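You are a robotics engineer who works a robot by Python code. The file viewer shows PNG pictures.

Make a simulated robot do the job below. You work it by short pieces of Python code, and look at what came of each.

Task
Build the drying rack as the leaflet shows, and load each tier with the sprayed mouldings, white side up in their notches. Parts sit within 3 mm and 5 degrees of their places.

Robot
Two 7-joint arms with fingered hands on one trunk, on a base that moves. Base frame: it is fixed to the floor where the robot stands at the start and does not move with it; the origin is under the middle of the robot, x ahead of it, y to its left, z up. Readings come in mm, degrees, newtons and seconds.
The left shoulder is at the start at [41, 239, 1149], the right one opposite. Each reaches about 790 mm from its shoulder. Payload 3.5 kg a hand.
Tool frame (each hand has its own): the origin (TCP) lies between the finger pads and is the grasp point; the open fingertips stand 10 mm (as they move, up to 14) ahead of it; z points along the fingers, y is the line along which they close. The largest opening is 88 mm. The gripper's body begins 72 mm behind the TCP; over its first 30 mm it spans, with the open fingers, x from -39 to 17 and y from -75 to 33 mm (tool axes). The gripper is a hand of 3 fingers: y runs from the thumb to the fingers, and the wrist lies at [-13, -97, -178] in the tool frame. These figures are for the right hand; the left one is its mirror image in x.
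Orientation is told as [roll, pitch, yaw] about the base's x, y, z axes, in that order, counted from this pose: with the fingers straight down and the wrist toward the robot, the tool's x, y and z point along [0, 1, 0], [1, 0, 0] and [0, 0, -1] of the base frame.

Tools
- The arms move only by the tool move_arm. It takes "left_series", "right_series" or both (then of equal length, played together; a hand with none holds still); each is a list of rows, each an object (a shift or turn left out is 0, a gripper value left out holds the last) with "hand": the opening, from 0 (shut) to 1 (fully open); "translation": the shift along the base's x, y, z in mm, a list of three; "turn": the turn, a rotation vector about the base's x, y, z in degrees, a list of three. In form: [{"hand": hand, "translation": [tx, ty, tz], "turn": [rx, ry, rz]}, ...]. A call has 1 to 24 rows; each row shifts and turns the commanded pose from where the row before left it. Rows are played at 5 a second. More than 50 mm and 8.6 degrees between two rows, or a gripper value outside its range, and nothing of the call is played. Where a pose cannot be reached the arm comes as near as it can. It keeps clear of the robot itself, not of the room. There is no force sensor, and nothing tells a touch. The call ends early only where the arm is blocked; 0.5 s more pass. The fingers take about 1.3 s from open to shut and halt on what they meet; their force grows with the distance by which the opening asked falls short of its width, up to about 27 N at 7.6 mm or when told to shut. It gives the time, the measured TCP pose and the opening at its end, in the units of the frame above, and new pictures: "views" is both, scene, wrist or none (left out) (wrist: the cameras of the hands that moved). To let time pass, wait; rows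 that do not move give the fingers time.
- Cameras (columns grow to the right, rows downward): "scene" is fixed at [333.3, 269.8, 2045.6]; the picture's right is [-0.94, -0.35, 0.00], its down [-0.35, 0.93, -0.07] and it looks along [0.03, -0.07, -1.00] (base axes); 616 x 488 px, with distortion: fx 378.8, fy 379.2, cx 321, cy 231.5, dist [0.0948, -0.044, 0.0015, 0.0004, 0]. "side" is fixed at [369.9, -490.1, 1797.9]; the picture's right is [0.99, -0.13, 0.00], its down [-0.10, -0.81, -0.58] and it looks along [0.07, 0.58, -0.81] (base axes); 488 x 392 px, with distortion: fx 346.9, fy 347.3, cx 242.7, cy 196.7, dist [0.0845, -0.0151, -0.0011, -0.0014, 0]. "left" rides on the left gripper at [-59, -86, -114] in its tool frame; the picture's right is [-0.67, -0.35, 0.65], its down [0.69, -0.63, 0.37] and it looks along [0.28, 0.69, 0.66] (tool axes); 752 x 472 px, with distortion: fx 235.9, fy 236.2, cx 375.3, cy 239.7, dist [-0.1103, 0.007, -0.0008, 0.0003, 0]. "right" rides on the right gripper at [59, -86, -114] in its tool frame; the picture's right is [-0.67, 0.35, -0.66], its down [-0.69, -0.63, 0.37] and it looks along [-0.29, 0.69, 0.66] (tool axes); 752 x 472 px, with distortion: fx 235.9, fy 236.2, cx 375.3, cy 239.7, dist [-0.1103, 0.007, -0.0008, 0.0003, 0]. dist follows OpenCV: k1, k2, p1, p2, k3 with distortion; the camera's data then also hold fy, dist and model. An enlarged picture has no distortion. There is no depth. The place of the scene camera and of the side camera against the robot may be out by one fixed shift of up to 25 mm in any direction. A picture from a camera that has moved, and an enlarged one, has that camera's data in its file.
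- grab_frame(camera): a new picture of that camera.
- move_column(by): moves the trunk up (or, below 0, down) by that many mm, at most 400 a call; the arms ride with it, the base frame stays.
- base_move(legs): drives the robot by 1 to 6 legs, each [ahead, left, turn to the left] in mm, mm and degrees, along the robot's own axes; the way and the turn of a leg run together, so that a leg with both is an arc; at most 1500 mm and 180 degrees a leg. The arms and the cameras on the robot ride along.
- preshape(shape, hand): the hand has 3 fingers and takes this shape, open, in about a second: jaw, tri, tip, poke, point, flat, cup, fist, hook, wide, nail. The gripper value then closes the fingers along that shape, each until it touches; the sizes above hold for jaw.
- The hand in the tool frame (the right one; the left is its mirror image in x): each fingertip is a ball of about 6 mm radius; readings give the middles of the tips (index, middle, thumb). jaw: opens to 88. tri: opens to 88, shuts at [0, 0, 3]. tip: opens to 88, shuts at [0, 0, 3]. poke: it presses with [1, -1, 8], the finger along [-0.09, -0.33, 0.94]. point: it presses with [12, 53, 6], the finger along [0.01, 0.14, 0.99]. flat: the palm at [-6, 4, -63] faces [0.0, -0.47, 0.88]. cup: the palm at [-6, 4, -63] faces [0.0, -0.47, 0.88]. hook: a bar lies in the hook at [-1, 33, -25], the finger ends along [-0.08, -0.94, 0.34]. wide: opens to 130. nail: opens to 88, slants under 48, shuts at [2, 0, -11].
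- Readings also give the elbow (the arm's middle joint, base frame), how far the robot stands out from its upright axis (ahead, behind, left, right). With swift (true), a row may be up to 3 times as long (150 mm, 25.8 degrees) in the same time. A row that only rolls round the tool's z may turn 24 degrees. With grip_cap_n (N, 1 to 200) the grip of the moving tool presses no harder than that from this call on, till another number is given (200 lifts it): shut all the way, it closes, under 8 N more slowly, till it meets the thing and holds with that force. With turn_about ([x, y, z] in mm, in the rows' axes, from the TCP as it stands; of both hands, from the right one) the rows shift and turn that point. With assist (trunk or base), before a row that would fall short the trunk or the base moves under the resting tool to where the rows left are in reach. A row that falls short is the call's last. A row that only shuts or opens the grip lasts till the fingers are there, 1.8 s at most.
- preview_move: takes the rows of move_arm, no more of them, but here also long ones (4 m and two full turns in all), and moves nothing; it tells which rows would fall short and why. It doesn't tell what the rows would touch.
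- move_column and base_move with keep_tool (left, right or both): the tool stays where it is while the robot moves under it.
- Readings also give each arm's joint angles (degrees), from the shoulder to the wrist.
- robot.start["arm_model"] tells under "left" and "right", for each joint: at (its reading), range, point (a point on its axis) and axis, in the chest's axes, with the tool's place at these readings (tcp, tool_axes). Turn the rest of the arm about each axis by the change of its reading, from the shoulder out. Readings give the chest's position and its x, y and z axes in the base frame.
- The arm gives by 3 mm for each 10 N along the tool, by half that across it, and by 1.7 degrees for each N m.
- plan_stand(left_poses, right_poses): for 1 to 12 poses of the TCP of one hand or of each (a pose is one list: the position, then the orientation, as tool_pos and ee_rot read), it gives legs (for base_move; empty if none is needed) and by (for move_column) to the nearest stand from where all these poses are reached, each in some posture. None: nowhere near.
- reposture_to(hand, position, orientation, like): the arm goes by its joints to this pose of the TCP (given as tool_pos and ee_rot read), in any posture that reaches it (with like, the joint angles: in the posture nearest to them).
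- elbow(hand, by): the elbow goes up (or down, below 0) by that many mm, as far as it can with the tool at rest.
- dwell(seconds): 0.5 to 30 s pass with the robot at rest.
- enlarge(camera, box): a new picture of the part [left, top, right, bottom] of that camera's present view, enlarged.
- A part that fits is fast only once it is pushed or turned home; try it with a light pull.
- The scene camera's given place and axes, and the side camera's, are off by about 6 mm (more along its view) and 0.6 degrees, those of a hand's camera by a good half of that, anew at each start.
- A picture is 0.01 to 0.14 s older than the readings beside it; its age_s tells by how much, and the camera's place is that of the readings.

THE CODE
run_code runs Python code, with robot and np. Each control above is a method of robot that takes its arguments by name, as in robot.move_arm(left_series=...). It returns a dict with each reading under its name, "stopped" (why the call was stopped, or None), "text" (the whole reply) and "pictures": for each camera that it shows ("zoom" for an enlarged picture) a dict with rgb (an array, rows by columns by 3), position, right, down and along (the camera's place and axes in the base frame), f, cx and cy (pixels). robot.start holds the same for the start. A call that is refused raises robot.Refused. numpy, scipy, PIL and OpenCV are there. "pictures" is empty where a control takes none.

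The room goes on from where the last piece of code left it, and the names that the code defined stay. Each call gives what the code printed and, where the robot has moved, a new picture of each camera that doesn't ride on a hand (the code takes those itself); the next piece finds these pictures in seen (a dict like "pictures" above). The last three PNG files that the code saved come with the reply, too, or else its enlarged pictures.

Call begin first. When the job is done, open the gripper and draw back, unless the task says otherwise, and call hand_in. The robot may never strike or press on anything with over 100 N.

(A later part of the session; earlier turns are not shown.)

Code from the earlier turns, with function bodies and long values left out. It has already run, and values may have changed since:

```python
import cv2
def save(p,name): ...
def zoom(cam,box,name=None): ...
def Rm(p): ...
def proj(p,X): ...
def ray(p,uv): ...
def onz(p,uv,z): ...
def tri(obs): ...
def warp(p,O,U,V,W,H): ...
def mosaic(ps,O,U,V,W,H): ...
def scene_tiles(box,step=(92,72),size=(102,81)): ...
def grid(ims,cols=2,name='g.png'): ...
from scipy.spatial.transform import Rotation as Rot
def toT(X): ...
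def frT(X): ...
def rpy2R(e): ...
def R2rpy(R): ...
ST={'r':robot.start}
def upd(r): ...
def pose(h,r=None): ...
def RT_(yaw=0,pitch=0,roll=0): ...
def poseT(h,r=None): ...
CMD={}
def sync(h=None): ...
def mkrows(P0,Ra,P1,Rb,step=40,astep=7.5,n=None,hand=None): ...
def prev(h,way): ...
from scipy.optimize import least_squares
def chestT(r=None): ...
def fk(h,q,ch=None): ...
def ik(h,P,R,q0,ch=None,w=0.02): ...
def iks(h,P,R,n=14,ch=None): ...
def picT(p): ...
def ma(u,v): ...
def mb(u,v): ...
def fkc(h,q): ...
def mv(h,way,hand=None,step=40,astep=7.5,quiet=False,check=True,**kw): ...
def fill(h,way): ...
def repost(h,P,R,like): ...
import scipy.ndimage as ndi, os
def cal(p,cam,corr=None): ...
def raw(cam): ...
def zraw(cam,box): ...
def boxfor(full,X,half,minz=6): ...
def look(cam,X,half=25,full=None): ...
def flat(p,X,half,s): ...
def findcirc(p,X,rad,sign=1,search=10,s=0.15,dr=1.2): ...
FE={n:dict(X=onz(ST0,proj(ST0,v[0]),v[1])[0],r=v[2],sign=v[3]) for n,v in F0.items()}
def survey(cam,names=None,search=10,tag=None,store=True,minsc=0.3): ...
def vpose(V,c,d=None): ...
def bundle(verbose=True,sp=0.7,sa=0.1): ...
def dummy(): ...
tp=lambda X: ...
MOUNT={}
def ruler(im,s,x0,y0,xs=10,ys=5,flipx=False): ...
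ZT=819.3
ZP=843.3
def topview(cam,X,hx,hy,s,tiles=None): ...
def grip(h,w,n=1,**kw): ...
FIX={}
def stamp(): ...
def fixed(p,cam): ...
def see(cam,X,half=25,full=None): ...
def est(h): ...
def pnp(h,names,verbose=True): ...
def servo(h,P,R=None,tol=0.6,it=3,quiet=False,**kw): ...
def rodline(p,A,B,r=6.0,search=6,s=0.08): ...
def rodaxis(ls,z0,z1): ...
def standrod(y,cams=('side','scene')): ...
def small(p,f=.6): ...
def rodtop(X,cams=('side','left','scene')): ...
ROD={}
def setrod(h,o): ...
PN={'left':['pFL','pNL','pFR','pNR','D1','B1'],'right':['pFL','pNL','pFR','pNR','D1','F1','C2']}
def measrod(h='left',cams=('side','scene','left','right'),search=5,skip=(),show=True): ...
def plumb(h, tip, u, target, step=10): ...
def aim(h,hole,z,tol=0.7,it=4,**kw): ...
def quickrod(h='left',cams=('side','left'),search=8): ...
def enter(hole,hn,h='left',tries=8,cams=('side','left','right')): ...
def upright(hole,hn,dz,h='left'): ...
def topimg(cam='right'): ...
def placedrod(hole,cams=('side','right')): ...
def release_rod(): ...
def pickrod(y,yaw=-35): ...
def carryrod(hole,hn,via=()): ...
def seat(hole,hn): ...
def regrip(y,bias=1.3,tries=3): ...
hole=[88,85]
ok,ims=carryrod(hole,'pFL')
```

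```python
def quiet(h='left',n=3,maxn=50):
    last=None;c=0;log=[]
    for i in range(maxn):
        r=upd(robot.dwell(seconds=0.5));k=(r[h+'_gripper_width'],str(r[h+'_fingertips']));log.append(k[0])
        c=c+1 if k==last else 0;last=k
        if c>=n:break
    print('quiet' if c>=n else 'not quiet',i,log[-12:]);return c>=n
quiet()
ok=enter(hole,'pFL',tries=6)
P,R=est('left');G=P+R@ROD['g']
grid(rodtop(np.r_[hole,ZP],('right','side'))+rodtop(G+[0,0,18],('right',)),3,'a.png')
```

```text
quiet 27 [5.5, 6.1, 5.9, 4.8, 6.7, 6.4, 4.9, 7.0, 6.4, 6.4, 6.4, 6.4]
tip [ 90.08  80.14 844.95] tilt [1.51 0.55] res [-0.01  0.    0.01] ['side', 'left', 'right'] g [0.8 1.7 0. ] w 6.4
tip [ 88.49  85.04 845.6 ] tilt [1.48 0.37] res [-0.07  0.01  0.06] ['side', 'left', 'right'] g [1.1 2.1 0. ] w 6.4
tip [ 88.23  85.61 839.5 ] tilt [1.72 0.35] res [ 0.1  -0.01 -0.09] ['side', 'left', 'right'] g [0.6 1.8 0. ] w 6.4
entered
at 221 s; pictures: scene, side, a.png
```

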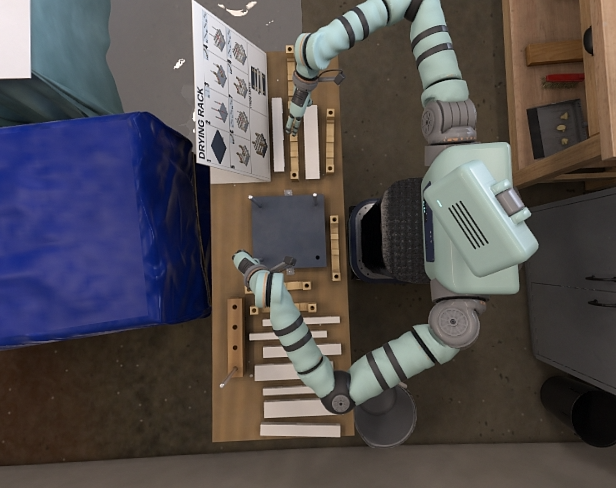

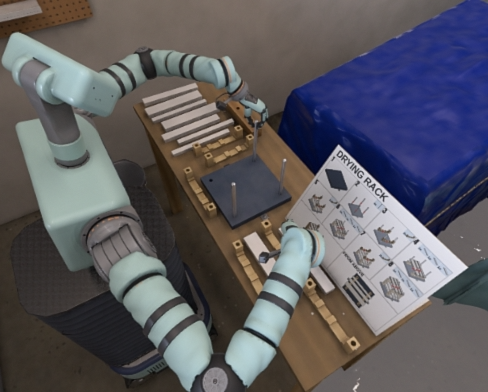

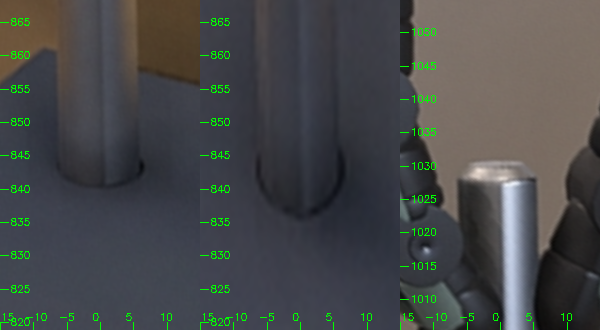

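```python
ims=seat(hole,'pFL')
PN['left']=['pNL','D1','B1','B2','C2','C1','F1','A2'];PN['right']=['pNL','D1','F1','C2','B1','C1','B2']
def pickrod(y,yaw=-35,bias=1.3):
    R=RT_(yaw);X=np.array([170,y,995.5]);Pg=X-R@[bias,3.0,0]
    mv('left',[(np.r_[Pg[:2],1060],R)],step=35,quiet=True)
    mv('left',(Pg,R),step=15,quiet=True);servo('left',Pg,tol=.6,it=4)
    for w in (18,11,4.5): grip('left',w,3)
    X=standrod(y);P,R=est('left');print('in tool',(X-P)@R)
    ROD['g']=np.r_[((X-P)@R)[:2],0];ROD['u']=np.array([0,0,-1.]);ROD['len']=P[2]-823.3
pickrod(405)
grid(ims+[small(see('left',[170,405,1000],25))],3,'a.png')
```

```text
tip [ 87.99  84.98 839.5 ] tilt [1.85 0.63] res [ 0. -0. -0.] ['side', 'left', 'right'] g [0.9 1.8 0. ] w 6.4
tip [ 87.48  84.42 837.67] tilt [0.02 0.21] res [-0.04  0.    0.04] ['side', 'left', 'right'] g [0.8 1.7 0. ] w 6.5
tip [ 87.39  84.2  830.53] tilt [-0.29  0.03] res [-0.03  0.    0.03] ['side', 'left', 'right'] g [0.7 1.6 0. ] w 6.5
tip [ 87.86  85.39 825.51] tilt [-0.1   0.18] res [ 0.04 -0.   -0.04] ['side', 'left', 'right'] g [0.6 1.9 0. ] w 6.5
TCP z 994.1 cmd 990.6
left width 15.5 [[-8.0, 13.5, 3.0], [6.9, 13.7, 2.7], [-0.3, -13.1, 2.9]]
left width 42.8 [[-7.5, 28.2, 3.6], [6.9, 28.2, 2.5], [0.3, -29.2, 3.0]]
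placed [ 87.89  85.06 843.3 ] [  87.89   85.05 1013.  ] [np.float64(1.08), np.float64(1.34)]
servo left [167.  405.5 995.2] err [ 0.2 -0.2 -0.3] rot [ 0.11  0.18 -0.23] n 1
left width 17.2 [[-7.8, 15.1, 2.9], [7.7, 14.9, 2.5], [0.0, -16.0, 3.2]]
left width 11.0 [[-7.2, 9.7, 3.1], [7.2, 9.9, 3.0], [-0.5, -7.7, 0.7]]
left width 9.1 [[-6.9, 9.4, 3.1], [8.0, 10.1, 2.1], [-1.7, -6.6, 1.5]]
rod [168.61 404.65 860.  ] [169.81 404.02 992.  ] [np.float64(1.34), np.float64(1.11)]
in tool [0.57 3.36 3.38]
at 239 s; pictures: scene, side, a.png
```

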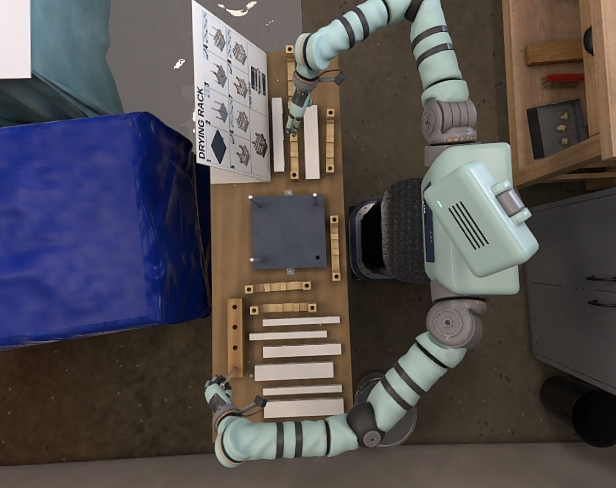

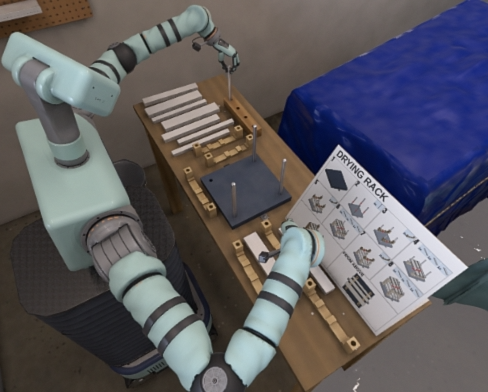

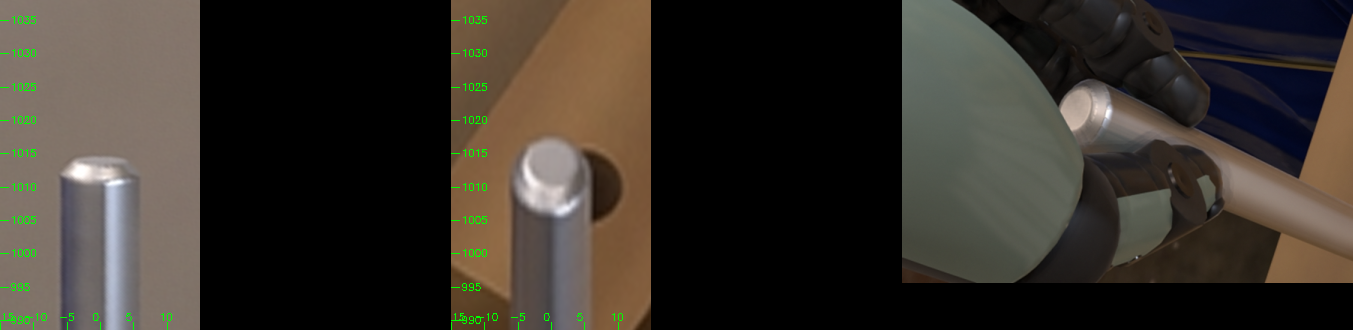

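```python
def carryrod(hole,hn,via=()):
    mv('left',(CMD['left'][0]+[0,0,45],None),step=6,quiet=True)
    mv('left',[(np.r_[CMD['left'][0][:2],1075],None)]+[(np.r_[v,1075],None) for v in via]+[(np.r_[hole,1075],None)],step=20)
    quiet(maxn=30)
    tip,u=measrod(search=12,cams=('side','left','right'))
    plumb('left',tip,u,np.r_[hole,ZP+10]);quiet(maxn=40)
    ok=enter(hole,hn,tries=5)
    P,R=est('left');G=P+R@ROD['g']
    return ok,rodtop(np.r_[hole,ZP],('right','side'))+rodtop(G+[0,0,18],('right',))
hole=[-88,85];ok,ims=carryrod(hole,'pNL');grid(ims,3,'a.png')
```

```text
left at [ -84.8   81.8 1076.7] err [ 3.2 -3.2  1.7] rot [ 0.1  0.3 -0.2] w 8.2 elb [-162.  432. 1209.] q [ 91.  63. -53. 136. 106. -95.  90.]
quiet 12 [7.5, 7.9, 8.3, 8.3, 8.3, 8.3, 8.3, 8.5, 8.5, 8.5, 8.5, 8.5]
tip [-92.88  81.21 904.73] tilt [3.7  0.02] res [0. 0.] ['side', 'left'] g [ 1.7  3.1 -0. ] w 8.5
quiet 14 [6.7, 7.3, 7.2, 7.3, 7.3, 7.6, 7.8, 7.8, 7.9, 7.9, 7.9, 7.9]
tip [-95.76  82.58 853.64] tilt [2.08 1.03] res [ 0.01 -0.   -0.01] ['side', 'left', 'right'] g [1.2 2.9 0.2] w 7.9
tip [-87.29  84.63 844.39] tilt [2.1 1. ] res [ 0.05 -0.01 -0.05] ['side', 'left', 'right'] g [0.9 2.6 0.2] w 7.9
tip [-87.72  85.41 839.96] tilt [1.86 1.06] res [ 0.06 -0.01 -0.06] ['side', 'left', 'right'] g [1.  3.  0.2] w 6.1
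entered
at 263 s; pictures: scene, side, a.png
```

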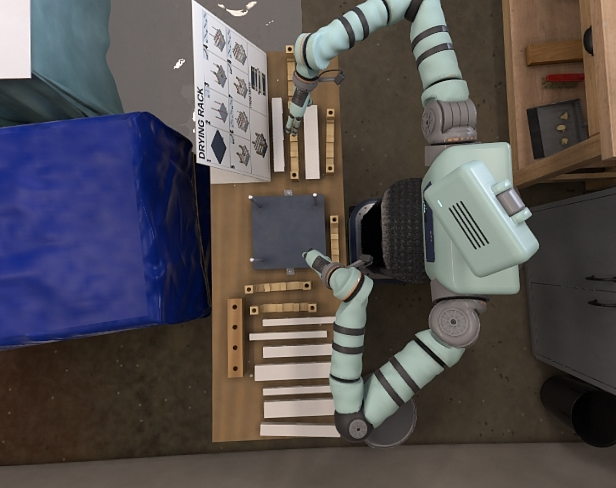

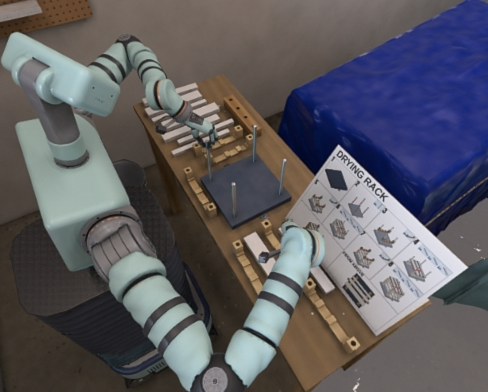

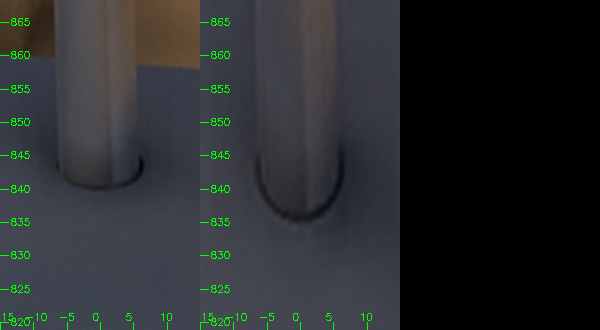

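```python
upright(hole,'pNL',-2);upright(hole,'pNL',-7);upright(hole,'pNL',-6)
upright(hole,'pNL',(823.3+ROD['len']-5)-CMD['left'][0][2])
print('TCP z',est('left')[0][2].round(1),'cmd',CMD['left'][0][2].round(1))
release_rod();X=placedrod(hole,('side','scene'));ims=rodtop(X,('side',))
mv('left',([150,250,1060],RT_(-50)))
grid(ims,1,'b.png')
```

```text
tip [-87.7   85.4  839.96] tilt [1.86 1.06] res [ 0.06 -0.01 -0.06] ['side', 'left', 'right'] g [1.  3.  0.2] w 6.1
tip [-88.18  85.14 837.42] tilt [0.33 0.05] res [ 0.07 -0.02 -0.07] ['side', 'left', 'right'] g [0.9 2.9 0.2] w 7.0
tip [-88.07  85.06 831.62] tilt [-0.46 -0.73] res [ 0.1  -0.02 -0.09] ['side', 'left', 'right'] g [0.5 2.6 0.1] w 7.4
tip [-88.16  85.35 825.38] tilt [-0.09  0.48] res [ 0.06 -0.01 -0.06] ['side', 'left', 'right'] g [0.7 2.6 0.2] w 7.4
TCP z 993.4 cmd 990.4
left width 17.1 [[-7.0, 13.6, 3.0], [7.3, 13.8, 2.1], [0.7, -14.3, 2.2]]
left width 43.5 [[-6.9, 27.5, 2.8], [7.4, 28.4, 2.5], [-0.2, -27.7, 1.9]]
placed [-89.71  80.45 843.3 ] [ -87.87   85.22 1013.  ] [np.float64(1.06), np.float64(0.87)]
left at [ 147.7  249.1 1062.1] err [-2.3 -0.9  2.1] rot [ 0.1  0.1 -0.2] w 43.5 elb [-157.  439. 1147.] q [ 78.  60. -41.  74. 120. -90.   6.]
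at 274 s; pictures: scene, side, b.png
```

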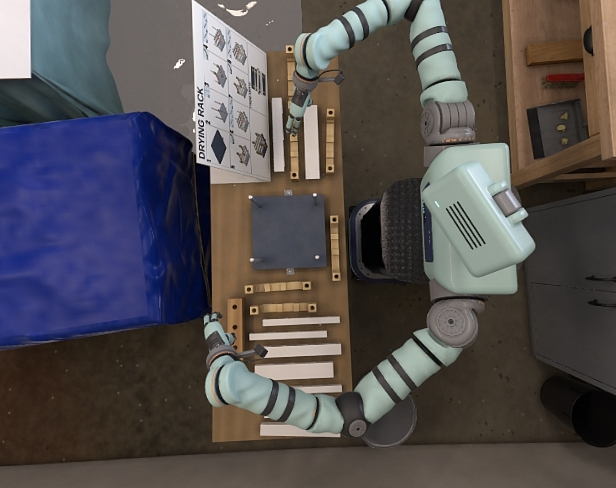

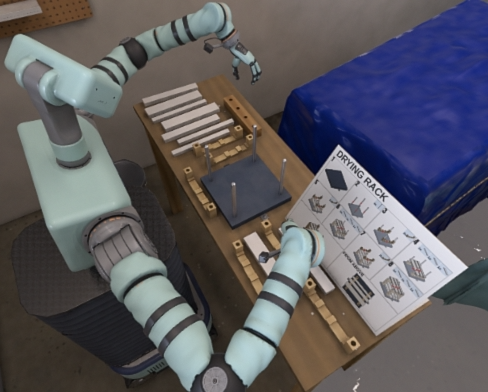

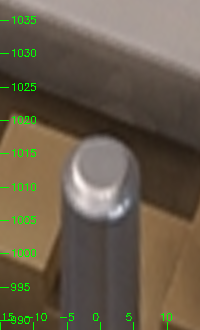

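```python
# stand holes and rod tops as further landmarks
for i,y in enumerate((225,285,345,405)):
    obs=[]
    for cam in('scene','side'):
        p=see(cam,[170,y,858.5],14);c=findcirc(p,np.array([170,y,858.5]),7,1,4)
        if c['score']>.75: obs.append((p,c['uv']))
        print(cam,round(c['score'],2),round(c['r'],2),c['X'])
    if len(obs)==2:
        X,e=tri(obs);FE['s%d'%i]=dict(X=X,r=7,sign=1);print(X,e)
pnp('left',['A1','B1','B2','A2','s0','s1'] if 's1' in FE and 's0' in FE else ['A1','B1','B2','A2'])
placedrod([-88,85],('side','right'))
def boxedges(lo,hi):
    E=[]
    for a in range(3):
        b,c=(a+1)%3,(a+2)%3
        for vb in(lo[b],hi[b]):
            for vc in(lo[c],hi[c]):
                p=np.zeros(3);q=np.zeros(3);p[a],q[a]=lo[a],hi[a];p[b]=q[b]=vb;p[c]=q[c]=vc;E.append((p,q))
    return E
prof=[(-100,0),(-100,50),(-76,50),(-76,18),(-68.2,18),(-68.2,11),(-21.2,11),(-21.2,18),(-5.3,18),(-5.3,11),(29,11),(29,18),(45,18),(45,11),(67,11),(67,18),(76,18),(76,50),(100,50),(100,0)]
def railmodel():
    E=[]
    for i in range(len(prof)):
        a,b=prof[i],prof[(i+1)%len(prof)]
        for y in(-12,12):E.append((np.array([a[0],y,a[1]],float),np.array([b[0],y,b[1]],float)))
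        if i in(0,1,2,4,7,8,11,12,15,17,18,19):E.append((np.array([a[0],-12,a[1]],float),np.array([a[0],12,a[1]],float)))
    P=[];T=[]
    for p,q in E:
        L=np.linalg.norm(q-p);n=max(1,int((L-2)/2.5))
        for t in np.linspace(1.5,L-1.5,n):P.append(p+(q-p)*t/L);T.append((q-p)/L)
    for x in(-88,88):
        for a in np.linspace(0,2*np.pi,24,endpoint=False):P.append(np.array([x+6.6*np.cos(a),6.6*np.sin(a),50]));T.append(np.array([-np.sin(a),np.cos(a),0]))
    B=[([-100,-12,0],[100,12,11]),([-100,-12,0],[-76,12,50]),([76,-12,0],[100,12,50]),([-76,-12,0],[-68.2,12,18]),([-21.2,-12,0],[-5.3,12,18]),([29,-12,0],[45,12,18]),([67,-12,0],[76,12,18])]
    return dict(P=np.array(P),T=np.array(T),B=[(np.array(a,float),np.array(b,float)) for a,b in B],kind='rail')
RAIL=railmodel()
def hits(P,o,B,eps=0.05):
    D=o-P;h=np.zeros(len(P),bool)
    with np.errstate(divide='ignore',invalid='ignore'):
        for lo,hi in B:
            t1=(lo+eps-P)/D;t2=(hi-eps-P)/D;a=np.minimum(t1,t2).max(1);b=np.maximum(t1,t2).min(1);h|=(a<b)&(b>0)&(a<1)
    return h
def points(M,X,R,p):
    o=(p['position']-X)@R
    if M['kind']=='rail':
        v=~hits(M['P'],o,M['B']);return M['P'][v],M['T'][v]
    hs=M['hs'];rb=M['rb'];P=[];T=[]
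    for a in range(3):
        b,c=(a+1)%3,(a+2)%3
        for sb in(-1,1):
            for sc in(-1,1):
                if (sb*o[b]>hs[b])==(sc*o[c]>hs[c]):continue
                ts=np.linspace(-hs[a]+3,hs[a]-3,int(2*hs[a]/(3 if a==0 else 1.2)));q=np.zeros((len(ts),3));q[:,a]=ts;q[:,b]=sb*(hs[b]-rb);q[:,c]=sc*(hs[c]-rb)
                t=np.eye(3)[a];n=np.cross(t,o-q[0]);n/=np.linalg.norm(n)
                if n[b]*sb+n[c]*sc<0:n=-n
                P.append(q+rb*n);T.append(np.tile(t,(len(ts),1)))
    return np.concatenate(P),np.concatenate(T)
def track(M,X,R,pics,radii=(4,3,2,1.2,.8,.6),lock=None,thr=0.035):
    X=np.array(X,float);R=R.copy()
    for p in pics:
        if 'g' not in p:p['g']=np.log(ndi.gaussian_filter(p['rgb'].astype(np.float32),(1,1,0))+15)
    for rad in radii:
        Pl=[];N=[];Dd=[];W=[];info=[]
        for p in pics:
            P,T=points(M,X,R,p);Pw=P@R.T+X;Tw=T@R.T;v=Pw-p['position'];n=np.cross(Tw,v);nn=np.linalg.norm(n,axis=1);n/=nn[:,None]+1e-9
            uv=proj(p,Pw);h,w=p['rgb'].shape[:2];k=(uv[:,0]>8)&(uv[:,0]<w-8)&(uv[:,1]>8)&(uv[:,1]<h-8)&(v@p['along']>0)&(nn/np.linalg.norm(v,axis=1)>.25)
            P,Pw,Tw,n=P[k],Pw[k],Tw[k],n[k]
            if len(P)==0: info.append(None);continue
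            ss=np.arange(-rad-.3,rad+.31,.1);q=proj(p,(Pw[:,None]+ss[None,:,None]*n[:,None]).reshape(-1,3))
            pr=np.stack([ndi.map_coordinates(p['g'][:,:,c],[q[:,1],q[:,0]],order=1,mode='nearest').reshape(len(P),-1) for c in range(3)],2)
            G=np.linalg.norm(ndi.gaussian_filter1d(pr,1.5,axis=1,order=1,mode='nearest'),axis=2)*10
            Gs=np.sqrt(G)*np.exp(-(ss/rad)**2*.5);j=Gs.argmax(1)
            for _ in range(4):
                j=np.clip(j,1,len(ss)-2);I=np.arange(len(j));j=j+(G[I,j+1]>G[I,j])*1-((G[I,j-1]>G[I,j])&~(G[I,j+1]>G[I,j]))*1
            j=np.clip(j,1,len(ss)-2);g=G[I,j];ok=(g>thr)&(np.abs(ss[j])<rad+.05)
            E=Pw+ss[j][:,None]*n;n2=np.cross(Tw,E-p['position']);n2/=np.linalg.norm(n2,axis=1)[:,None]
            Pl.append(P[ok]);N.append(n2[ok]);Dd.append((n2*E).sum(1)[ok]);W.append(np.minimum(1,g[ok]/.2)**.5);info.append((Pw,E[ok]))
        cnt=[len(a) for a in Pl];Pl,N,Dd,W=map(np.concatenate,(Pl,N,Dd,W))
        def f(d):
            R2=Rot.from_rotvec(d[:3],degrees=True).as_matrix()@R
            return np.r_[W*(((Pl@R2.T+X+d[3:])*N).sum(1)-Dd),d*(0.01 if lock is None else lock)]
        s=least_squares(f,np.zeros(6),loss='cauchy',f_scale=max(.15,rad/5));d=s.x
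        R=Rot.from_rotvec(d[:3],degrees=True).as_matrix()@R;X=X+d[3:]
    e=np.abs(s.fun[:-6]/W);vis=[]
    for p in pics:
        im=p['rgb'].copy();P,T=points(M,X,R,p)
        for u in proj(p,P@R.T+X): 
            if np.abs(u).max()<3000: cv2.circle(im,(int(round(u[0])),int(round(u[1]))),1,(255,0,0),-1)
        vis.append(im)
    tot=sum(len(i[0]) for i in info if i)
    return X,R,dict(inl=(e<.35).sum()/tot,med=np.median(e),n=tot,vis=vis)
def railpose(n,w):
    a,b=FE[n]['X'],FE[w]['X'];u=(a-b)/np.linalg.norm(a-b);X=(a+b)/2;X[2]=ZT
    return X,Rot.from_rotvec([0,0,np.arctan2(u[1],u[0])]).as_matrix()
def ang(R): return Rot.from_matrix(R).as_euler('xyz',degrees=True)
XB,RB=railpose('B1','B2');print(XB,ang(RB))
ps=[see(c,XB+[0,0,25],110) for c in('scene','side')]
X,R,inf=track(RAIL,XB+[2,-2,1],Rot.from_rotvec([1,.5,1],degrees=True).as_matrix()@RB,ps);print(X,ang(R),inf['inl'],inf['med'],inf['n'])
grid(inf['vis'],2,'a.png')
```

```text
scene 0.94 7.06 [170.04 224.81 858.5 ]
side 0.48 5.92 [169.66 226.56 858.5 ]
scene 0.94 7.08 [170.06 284.89 858.5 ]
side 0.92 6.96 [170.35 285.56 858.5 ]
[169.87 284.75 859.34] [0.005057820408534968, 0.005057820408555988]
scene 0.61 7.07 [169.99 344.93 858.5 ]
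side 0.91 6.96 [170.37 345.55 858.5 ]
scene 0.06 7.96 [172.84 403.42 858.5 ]
side 0.91 6.95 [170.37 405.59 858.5 ]
pnp left ['A1', 'B1'] [-0.06 -0.04  0.02  0.29 -0.45  0.13] maxres 0.03
placed [-87.28  86.76 843.3 ] [ -87.28   86.75 1013.  ] [np.float64(1.04), np.float64(1.42)]
[ 36.17 171.27 819.3 ] [0.   0.   1.32]
[ 36.18 171.43 819.21] [0.31 0.09 1.38] 0.7478260869565218 0.19671465320471526 805
at 274 s; pictures: a.png
```

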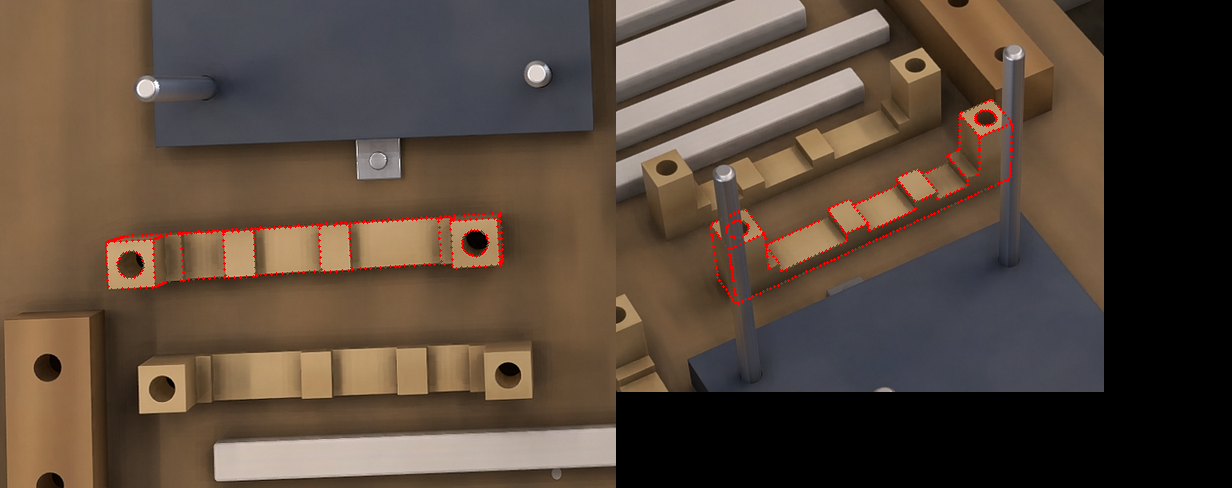

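```python
for i in range(4): FE['s%d'%i]=dict(X=np.array([169.9,224.7+60*i,859.3]),r=7,sign=1)
RODS=[(88,85),(-88,85),(88,-85),(-88,-85)];LOW={r:ZP for r in RODS}
GONE={'pFL','pNL','pFR','pNR'}
def pnp2(h,verbose=True,nc=4):
    FIX.pop(h,None);P,R=est(h);mo,mA=MOUNT[h];o0=P+R@mo;A0=mA@R.T;full=raw(h)
    cand=[]
    for n,f in FE.items():
        d=f['X']-o0
        if n in GONE or -d[2]/np.linalg.norm(d)<.45 or boxfor(full,f['X'],10) is None: continue
        cand.append((np.linalg.norm(d),n))
    ob={}
    for _,n in sorted(cand)[:nc+3]:
        V,_v=survey(h,[n],search=3,store=False,minsc=.8);ob.update(V['obs'])
        if len(ob)>=nc:break
    ls=[]
    for r in RODS:
        z0=LOW[r]+6;z1=1006
        zs=[z for z in np.linspace(z0,z1,14) if boxfor(full,np.r_[r,z],5) is not None]
        if len(zs)<3 or zs[-1]-zs[0]<12: continue
        z0,z1=zs[0],zs[-1];p=look(h,np.r_[r,(z0+z1)/2],(z1-z0)/2+8,full)
        if p is None: continue
        l=rodline(p,np.r_[r,z0],np.r_[r,z1],search=2.4)
        if l['score']>1.05 and abs(l['r']-6)<.25: ls.append((r,z0,z1,Rm(p)@l['N']))
    def f(d):
        A=A0@Rot.from_rotvec(d[:3],degrees=True).as_matrix().T;o=o0+d[3:];res=[d[:3]/.06,d[3:]/.4]
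        for n,v in ob.items():
            Y=A@(FE[n]['X']-o);res.append((Y[:2]/Y[2]-v['x'])*Y[2]/0.08)
        for r,z0,z1,N in ls: res.append(np.array([N@A@(np.r_[r,z]-o) for z in(z0,z1)])/0.12)
        return np.concatenate(res)
    s=least_squares(f,np.zeros(6),loss='cauchy',f_scale=2.5);d=s.x
    FIX[h]=(stamp(),o0+d[3:],A0@Rot.from_rotvec(d[:3],degrees=True).as_matrix().T)
    if verbose: print('pnp',h,list(ob),[l[0] for l in ls],d.round(2),'res',(s.fun[6:]*.1).round(1) if verbose>1 else (np.abs(s.fun[6:]).max()*.1).round(2) if len(s.fun)>6 else None)
def Rz(a): return Rot.from_rotvec([0,0,a],degrees=True).as_matrix()
Pg=XB+RB@[-13.2,0,12];R=RT_(ang(RB)[2]-90)
grip('left',42,2)
mv('left',[([Pg[0],Pg[1]+20,1040],R),(np.r_[Pg[:2],870],R)])
pnp2('left',2);servo('left',np.r_[Pg[:2],870],R)
mv('left',(CMD['left'][0]+[0,0,Pg[2]-870+1],None),step=12);servo('left',Pg,R,tol=.8)
grid([small(see('left',Pg,35)),small(see('side',Pg,35),.72)],2,'a.png')
```

```text
left width 42.3 [[-7.1, 27.2, 2.9], [6.9, 27.6, 3.4], [-0.2, -27.7, 1.9]]
left at [ 24.2 168.1 871.7] err [ 1.2 -2.9  1.7] rot [-0.1  0.2 -0.1] w 42.5 elb [-198.  437. 1023.] q [ 51.  50. -38.  93. 118. -87. -24.]
pnp left ['A2', 'B2', 'A1', 'C1'] [(-88, 85), (88, -85), (-88, -85)] [-0.06 -0.01 -0.03  0.04 -0.53 -0.05] res [-0.   0.  -0.  -0.1 -0.  -0.   0.   0.   0.  -0.1  0.   0.1 -0.1 -0. ]
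servo left [ 22.7 170.7 870.4] err [-0.2 -0.3  0.4] rot [-0.08  0.08 -0.04] n 1
left at [ 24.2 170.9 832. ] err [ 2.9 -2.8  1.1] rot [-0.1  0.1 -0.1] w 42.5 elb [-207.  432. 1003.] q [ 48.  48. -39.  90. 114. -84. -29.]
servo left [ 21.9 172.  829. ] err [-1.1  1.  -2.3] rot [-0.07  0.08 -0.05] n 2
at 281 s; pictures: scene, side, a.png
```

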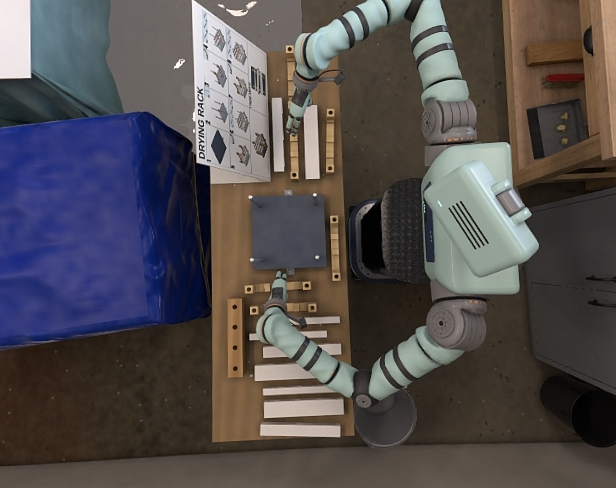

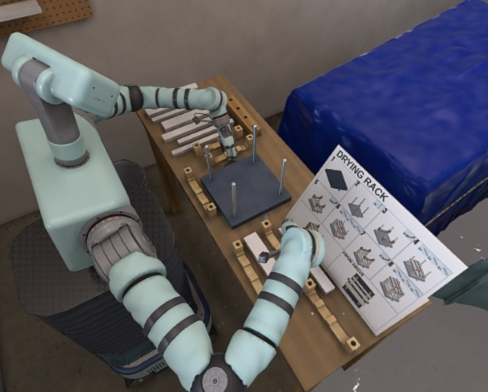

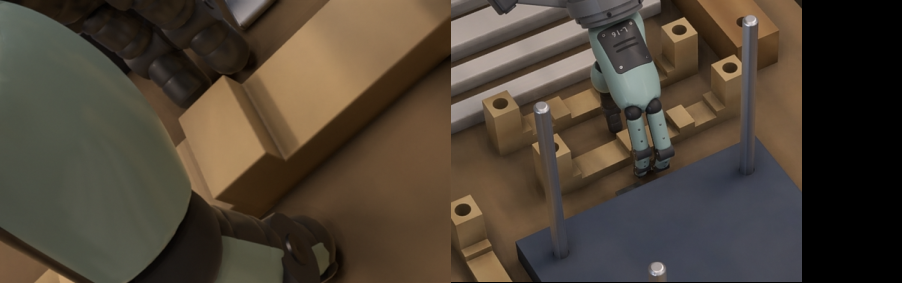

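```python
def servo(h,P,R=None,tol=0.7,it=5,quiet=False,gain=.6,**kw):
    P=np.array(P,float);R=CMD[h][1] if R is None else R
    for i in range(it+1):
        Pm,Rm_=est(h);e=P-Pm
        if np.abs(e).max()<tol or i==it:break
        mv(h,(CMD[h][0]+gain*e,None),quiet=True,check=False,**kw)
    if not quiet:print('servo',h,Pm.round(1),'err',(Pm-P).round(1),'cmd-',(CMD[h][0]-P).round(1),'rot',Rot.from_matrix(Rm_@R.T).as_rotvec(degrees=True).round(2),'n',i)
servo('left',Pg,R,tol=.9)
HELD={}
def hold(h,M,X,Ro):
    P,R=est(h);HELD[h]=[M,(X-P)@R,R.T@Ro]
def pics(cams,X,Ro,M,split=True):
    ps=[];L=100 if M['kind']=='rail' else 120;zc=25 if M['kind']=='rail' else 0
    for c in cams:
        if c in('left','right') and not(c in FIX and FIX[c][0]==stamp()): pnp2(c,False)
        full=raw(c)
        for k in(-.6,.6):
            p=see(c,X+Ro@[k*L,0,zc],L*.55,full)
            if p is not None: ps.append(p)
    return ps
def meas(h,cams=('scene','side'),radii=(4,3,2,1.2,.8,.6),name=None,pr=True):
    cams=list(cams)
    if h not in cams: cams.append(h)
    if not(h in FIX and FIX[h][0]==stamp()): pnp2(h,False)
    M,x,r=HELD[h];P,R=est(h);X=P+R@x;Ro=R@r
    ps=pics(cams,X,Ro,M);X,Ro,inf=track(M,X,Ro,ps,radii);hold(h,M,X,Ro);ST['vis']=inf['vis']
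    if pr: print('obj',X.round(2),'rpy',ang(Ro).round(2),'inl %.2f'%inf['inl'],'in tool',HELD[h][1].round(1),'w',ST['r'][h+'_gripper_width'])
    if name: grid([cv2.resize(v,None,fx=.6,fy=.6,interpolation=cv2.INTER_AREA) for v in inf['vis']],3 if len(ps)<=6 else 4,name)
    return X,Ro
grip('left',30,2);grip('left',0,3,grip_cap_n=200);hold('left',RAIL,XB,RB)
X,Ro=meas('left')
mv('left',(CMD['left'][0]+[0,0,25],None),step=8)
X,Ro=meas('left',name='a.png')
for i in range(3):
    upd(robot.dwell(seconds=1));print(ST['r']['left_gripper_width'],ST['r']['left_fingertips'],est('left')[0]-CMD['left'][0])
X,Ro=meas('left')
```

```text
servo left [ 23.1 170.1 831.5] err [ 0.2 -0.9  0.2] cmd- [-1.9  2.1 -0.2] rot [-0.07  0.1  -0.05] n 2
left width 29.2 [[-7.1, 21.0, 3.3], [7.3, 20.1, 4.3], [0.3, -21.3, 2.0]]
left width 16.9 [[-6.2, 14.6, 2.9], [6.3, 14.8, 2.4], [-0.2, -15.9, 1.9]]
obj [ 35.7  171.32 819.37] rpy [0.8  0.04 1.2 ] inl 0.66 in tool [13.  -0.5 12.7] w 16.9
left at [ 22.6 170.6 857.3] err [ 1.5 -2.5  1.2] rot [-0.1  0.1 -0. ] w 16.3 elb [-204.  435. 1016.] q [ 49.  50. -38.  93. 116. -85. -26.]
obj [ 34.96 171.37 843.75] rpy [1.14 2.33 2.11] inl 0.62 in tool [12.6 -0.8 13.2] w 16.3
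16.3 [[-5.4, 14.6, 2.8], [11.0, 12.2, 2.7], [-1.7, -17.0, 1.8]] [ 0.98 -2.67  1.42]
15.4 [[-7.7, 10.9, 1.9], [7.7, 14.9, 2.9], [8.1, -15.9, 1.4]] [ 0.96 -2.59  1.36]
15.9 [[-8.1, 14.2, 2.8], [10.5, 12.7, 2.7], [-2.2, -17.0, 2.0]] [ 0.93 -2.65  1.42]
obj [ 35.96 169.84 843.38] rpy [0.93 2.03 3.46] inl 0.27 in tool [13.6  0.4 13.8] w 15.9
at 289 s; pictures: scene, side, a.png
```

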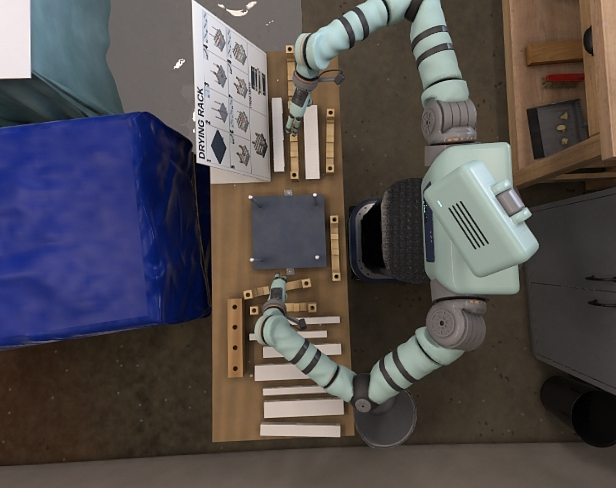

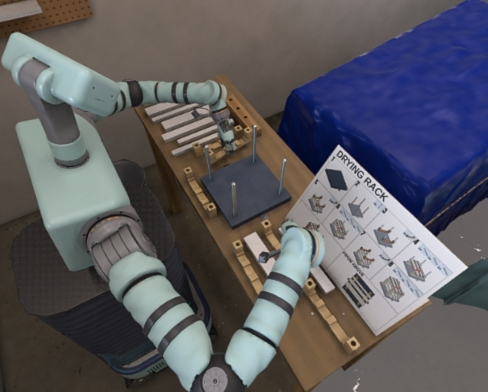

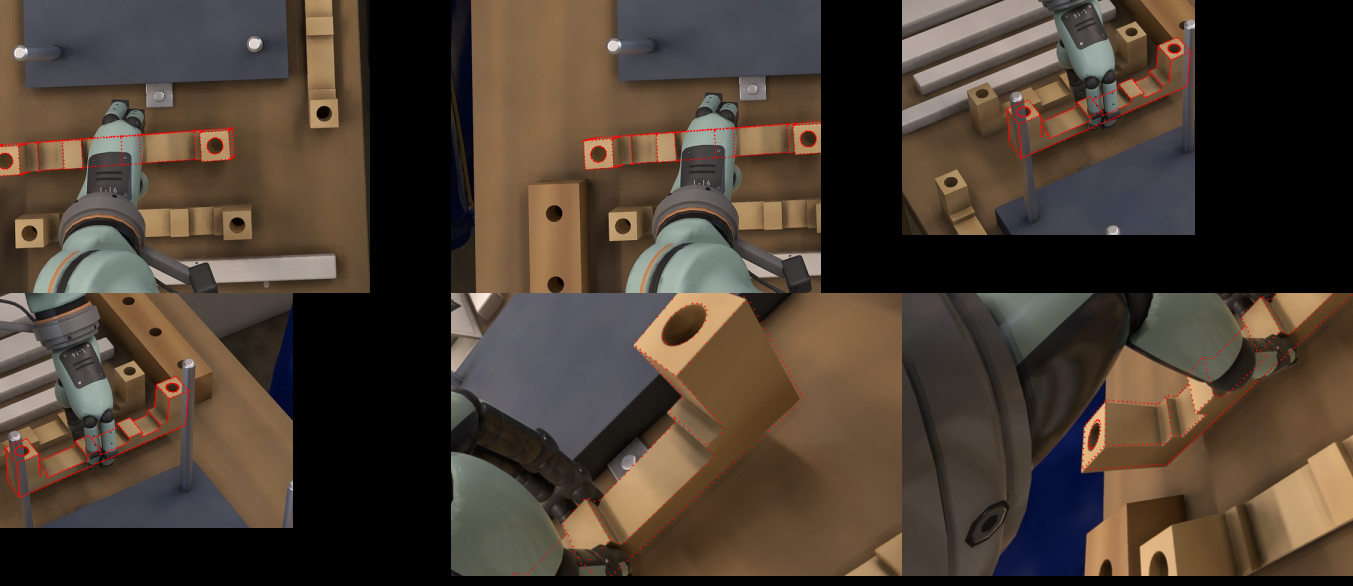

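```python
mv('left',(CMD['left'][0]+[0,0,-24.5],None),step=8)
grip('left',42,3)
def findobj(M,X,Ro,cams=('scene','side'),yaws=(0,),name=None,flat_=True):
    ps=pics(cams,X,Ro,M);best=None
    for y in yaws:
        o=track(M,X,Rz(y)@Ro,ps,(6,5,4,3,2,1.2,.8,.6),lock=np.array([30,30,.01,.01,.01,3]) if flat_ else None)
        if best is None or o[2]['inl']>best[2]['inl']:best=o
    X,Ro,inf=best;print('found',X.round(2),'rpy',ang(Ro).round(2),'inl %.2f'%inf['inl'])
    if name: grid([cv2.resize(v,None,fx=.6,fy=.6,interpolation=cv2.INTER_AREA) for v in inf['vis']],3 if len(ps)!=4 else 4,name)
    return X,Ro
XB,RB=findobj(RAIL,XB,RB,yaws=(-8,-4,0,4,8,12),name='a.png')
GONE|={'B1','B2'}
```

```text
left at [ 21.7 170.4 832.8] err [ 0.6 -2.7  1.2] rot [-0.1  0.1 -0. ] w 16.6 elb [-206.  435. 1005.] q [ 47.  48. -39.  91. 114. -84. -29.]
left width 41.8 [[-7.4, 27.2, 3.3], [8.1, 27.3, 3.0], [1.3, -28.4, 2.3]]
found [ 36.42 174.02 819.04] rpy [0.14 0.07 6.54] inl 0.62
at 292 s; pictures: scene, side, a.png
```

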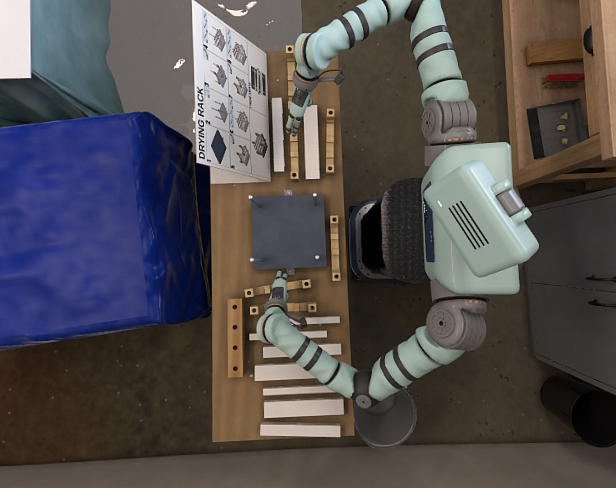

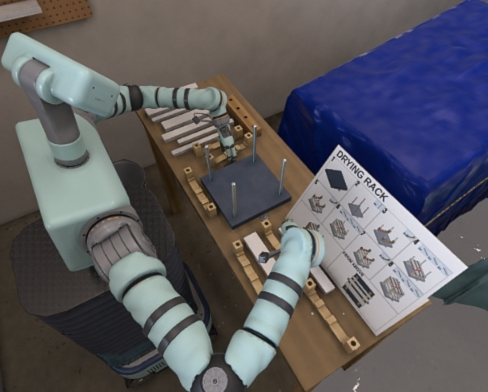

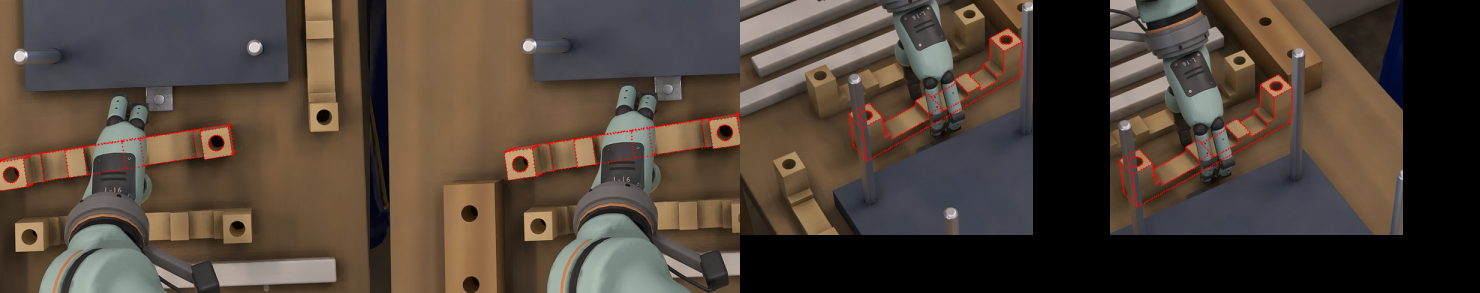

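```python
dummy()
Pg=XB+RB@[0.8,0,0];Pg[2]=ZT+11.5;R=RT_(ang(RB)[2]-90)
mv('left',(CMD['left'][0]+np.r_[(Pg-est('left')[0])[:2],1],R),step=6,quiet=True);servo('left',Pg,R,tol=.8)
grip('left',30,2);grip('left',0,5,grip_cap_n=8);hold('left',RAIL,XB,RB)
mv('left',(CMD['left'][0]+[0,0,12],None),step=6,quiet=True)
X,Ro=meas('left')
def own(h):
    M,x,r=HELD[h];P,R=est(h);X=P+R@x;Ro=R@r;full=raw(h);ps=[p for p in [see(h,X+Ro@[k*60,0,20],55,full) for k in(-1,1)] if p is not None]
    f=cal(full,h);R=Rm(f).T@MOUNT[h][1];P=f['position']-R@MOUNT[h][0]
    if h in FIX and FIX[h][0]==stamp():P,R=est(h)
    X,Ro,inf=track(M,P+R@x,R@r,ps,(5,4,3,2,1.2,.8,.6));return ((X-P)@R).round(1),Rot.from_matrix(Ro@(R@r).T).as_rotvec(degrees=True).round(2),round(inf['inl'],2)
for i in range(5):
    upd(robot.dwell(seconds=1));print(ST['r']['left_gripper_width'],ST['r']['left_fingertips'],own('left'))
```

```text
servo left [ 37.1 173.7 830.9] err [-0.1 -0.4  0.1] cmd- [-2.4  2.4 -0.5] rot [ 0.12  0.06 -0.12] n 4
left width 29.7 [[-6.9, 21.5, 4.1], [8.2, 21.7, 3.0], [-0.2, -21.9, 1.6]]
left width 21.0 [[-6.1, 15.0, 2.5], [7.1, 14.8, 2.8], [0.1, -16.7, 1.9]]
obj [ 36.54 174.91 831.12] rpy [-0.37 -0.34  5.86] inl 0.70 in tool [-0.8 -0.7 11.9] w 21.0
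21.0 [[-6.1, 15.0, 2.5], [7.1, 14.8, 2.8], [0.1, -16.7, 1.9]] (array([-0.7, -0.7, 11.9]), array([-0.14,  0.07, -0.1 ]), np.float64(0.84))
19.4 [[-8.0, 15.0, 4.8], [7.1, 14.8, 2.8], [0.1, -16.7, 1.9]] (array([-1. , -0.7, 12.2]), array([ 1.28,  0.82, -1.05]), np.float64(0.84))
19.4 [[-8.0, 15.0, 4.8], [7.1, 14.8, 2.8], [0.1, -16.7, 1.9]] (array([-1.1, -0.7, 12.2]), array([ 1.3 ,  0.8 , -1.05]), np.float64(0.85))
19.4 [[-8.0, 15.0, 4.8], [7.1, 14.8, 2.8], [0.1, -16.7, 1.9]] (array([-1.1, -0.7, 12.2]), array([ 1.29,  0.8 , -1.05]), np.float64(0.84))
19.5 [[-8.0, 15.0, 4.8], [8.3, 14.7, 2.6], [-0.9, -16.8, 1.7]] (array([-1.1, -0.7, 12.2]), array([1.22, 0.06, 0.64]), np.float64(0.85))
at 303 s; pictures: scene, side, z.png
```

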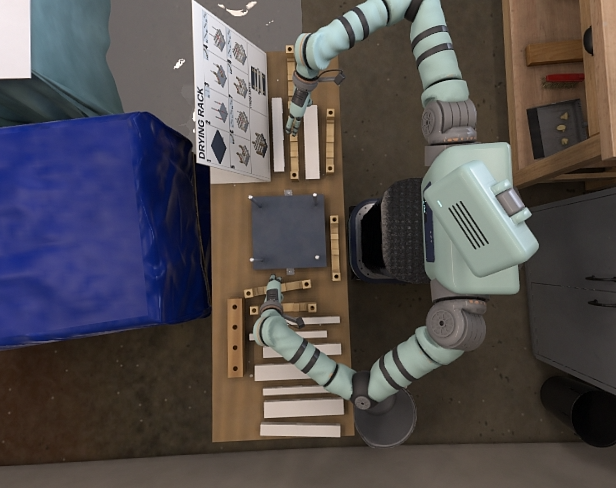

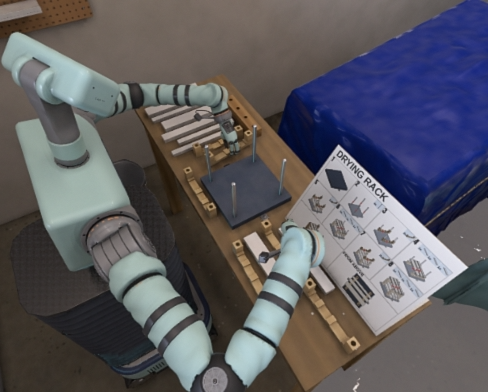

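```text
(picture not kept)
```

```python
dummy()
def watch(h,n):
    log=[];last=None
    for i in range(n):
        r=upd(robot.dwell(seconds=1));k=(r[h+'_gripper_width'],str(r[h+'_fingertips']));log.append('.' if k==last else 'x');last=k
    print(''.join(log),last,own(h))
watch('left',15)
grip('left',0,3,grip_cap_n=5)
watch('left',8);watch('left',8);watch('left',8)
```

```text
x.x.x...xx.x... (19.9, '[[-7.8, 15.4, 2.9], [7.0, 14.8, 3.5], [-1.1, -17.6, 2.2]]') (array([-1.2, -0.6, 12.1]), array([0.45, 1.19, 0.1 ]), np.float64(0.84))
left width 19.1 [[-7.8, 14.9, 4.0], [6.9, 15.8, 3.7], [0.3, -17.2, 1.6]]
x....... (19.1, '[[-6.4, 15.2, 3.6], [7.0, 16.6, 1.8], [0.3, -17.2, 1.6]]') (array([-0.9, -0.7, 12.5]), array([ 0.57,  0.64, -0.28]), np.float64(0.86))
x..xxxx. (19.3, '[[-7.7, 15.1, 2.7], [6.7, 16.1, 2.5], [0.3, -17.1, 2.1]]') (array([-1.4, -0.5, 12.4]), array([ 0.34,  1.47, -0.37]), np.float64(0.84))
x.xxxxxx (19.8, '[[-8.3, 15.3, 3.1], [7.8, 14.5, 3.3], [-0.8, -16.9, 1.6]]') (array([-0.7, -0.7, 12.2]), array([ 0.16, -0.26,  0.25]), np.float64(0.85))
at 343 s; pictures: scene, side, z.png
```

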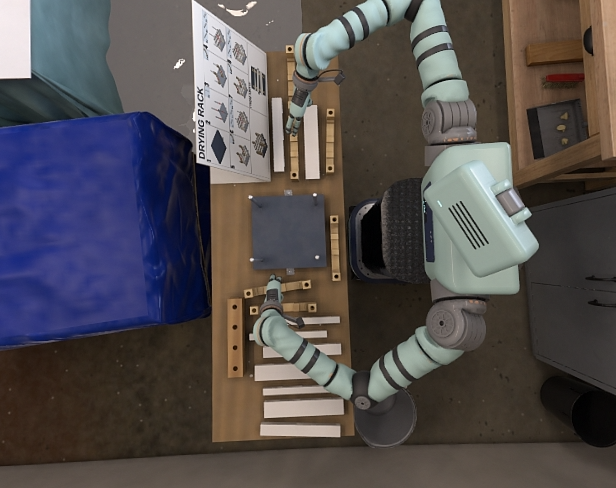

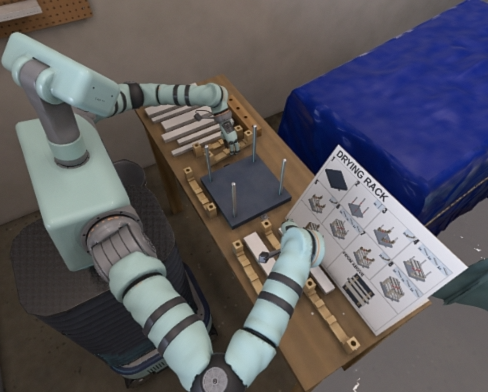

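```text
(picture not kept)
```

```python
grip('left',0,1,grip_cap_n=8)
def putobj(h,Xt,Rt=np.eye(3),gain=1,rot=True,step=20,astep=4,ref=None,**kw):
    # move the hand so that the held thing comes to (Xt,Rt), from the last measurement
    M,x,r=HELD[h];P,R=est(h);X=P+R@x;Ro=R@r
    D=Rot.from_rotvec(gain*Rot.from_matrix(Rt@Ro.T).as_rotvec()).as_matrix() if rot else np.eye(3)
    P2=X+gain*(np.array(Xt,float)-X)-D@R@x
    return mv(h,(CMD[h][0]+P2-P,D@CMD[h][1]),step=step,astep=astep,quiet=True,**kw)
def holeerr(X,Ro,y,z=0):
    return np.array([X+Ro@[s*88,0,z]-[s*88,y,1013.3] for s in(1,-1)])
mv('left',(np.r_[CMD['left'][0][:2],1050],None),step=25)
putobj('left',[0,85,1030]);quiet(n=2,maxn=8)
X,Ro=meas('left',radii=(5,4,3,2,1.2,.8,.6));print(holeerr(X,Ro,85))
putobj('left',[0,85,1017]);quiet(n=2,maxn=8)
X,Ro=meas('left',name='a.png');print(holeerr(X,Ro,85))
```

```text
left width 19.0 [[-7.8, 15.2, 3.5], [7.8, 14.5, 3.3], [-0.6, -17.1, 2.0]]
left at [  34.8  175.1 1052. ] err [ 0.  -1.4  2. ] rot [ 0.1  0.2 -0. ] w 18.9 elb [-171.  448. 1132.] q [ 71.  61. -38.  95. 136. -97.  -5.]
quiet 2 [18.9, 18.9, 18.9]
obj [   0.96   82.12 1028.09] rpy [1.95 0.   0.22] inl 0.68 in tool [-0.9 -0.8 12.4] w 18.9
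[[ 0.96 -2.54 14.78]
 [ 0.96 -3.23 14.8 ]]
quiet 2 [18.9, 18.9, 18.9]
obj [  -0.37   86.18 1017.28] rpy [ 0.47  0.55 -0.74] inl 0.74 in tool [-1.  -1.  12.3] w 18.9
[[-0.38  0.04  3.13]
 [-0.36  2.32  4.83]]
at 351 s; pictures: scene, side, a.png
```

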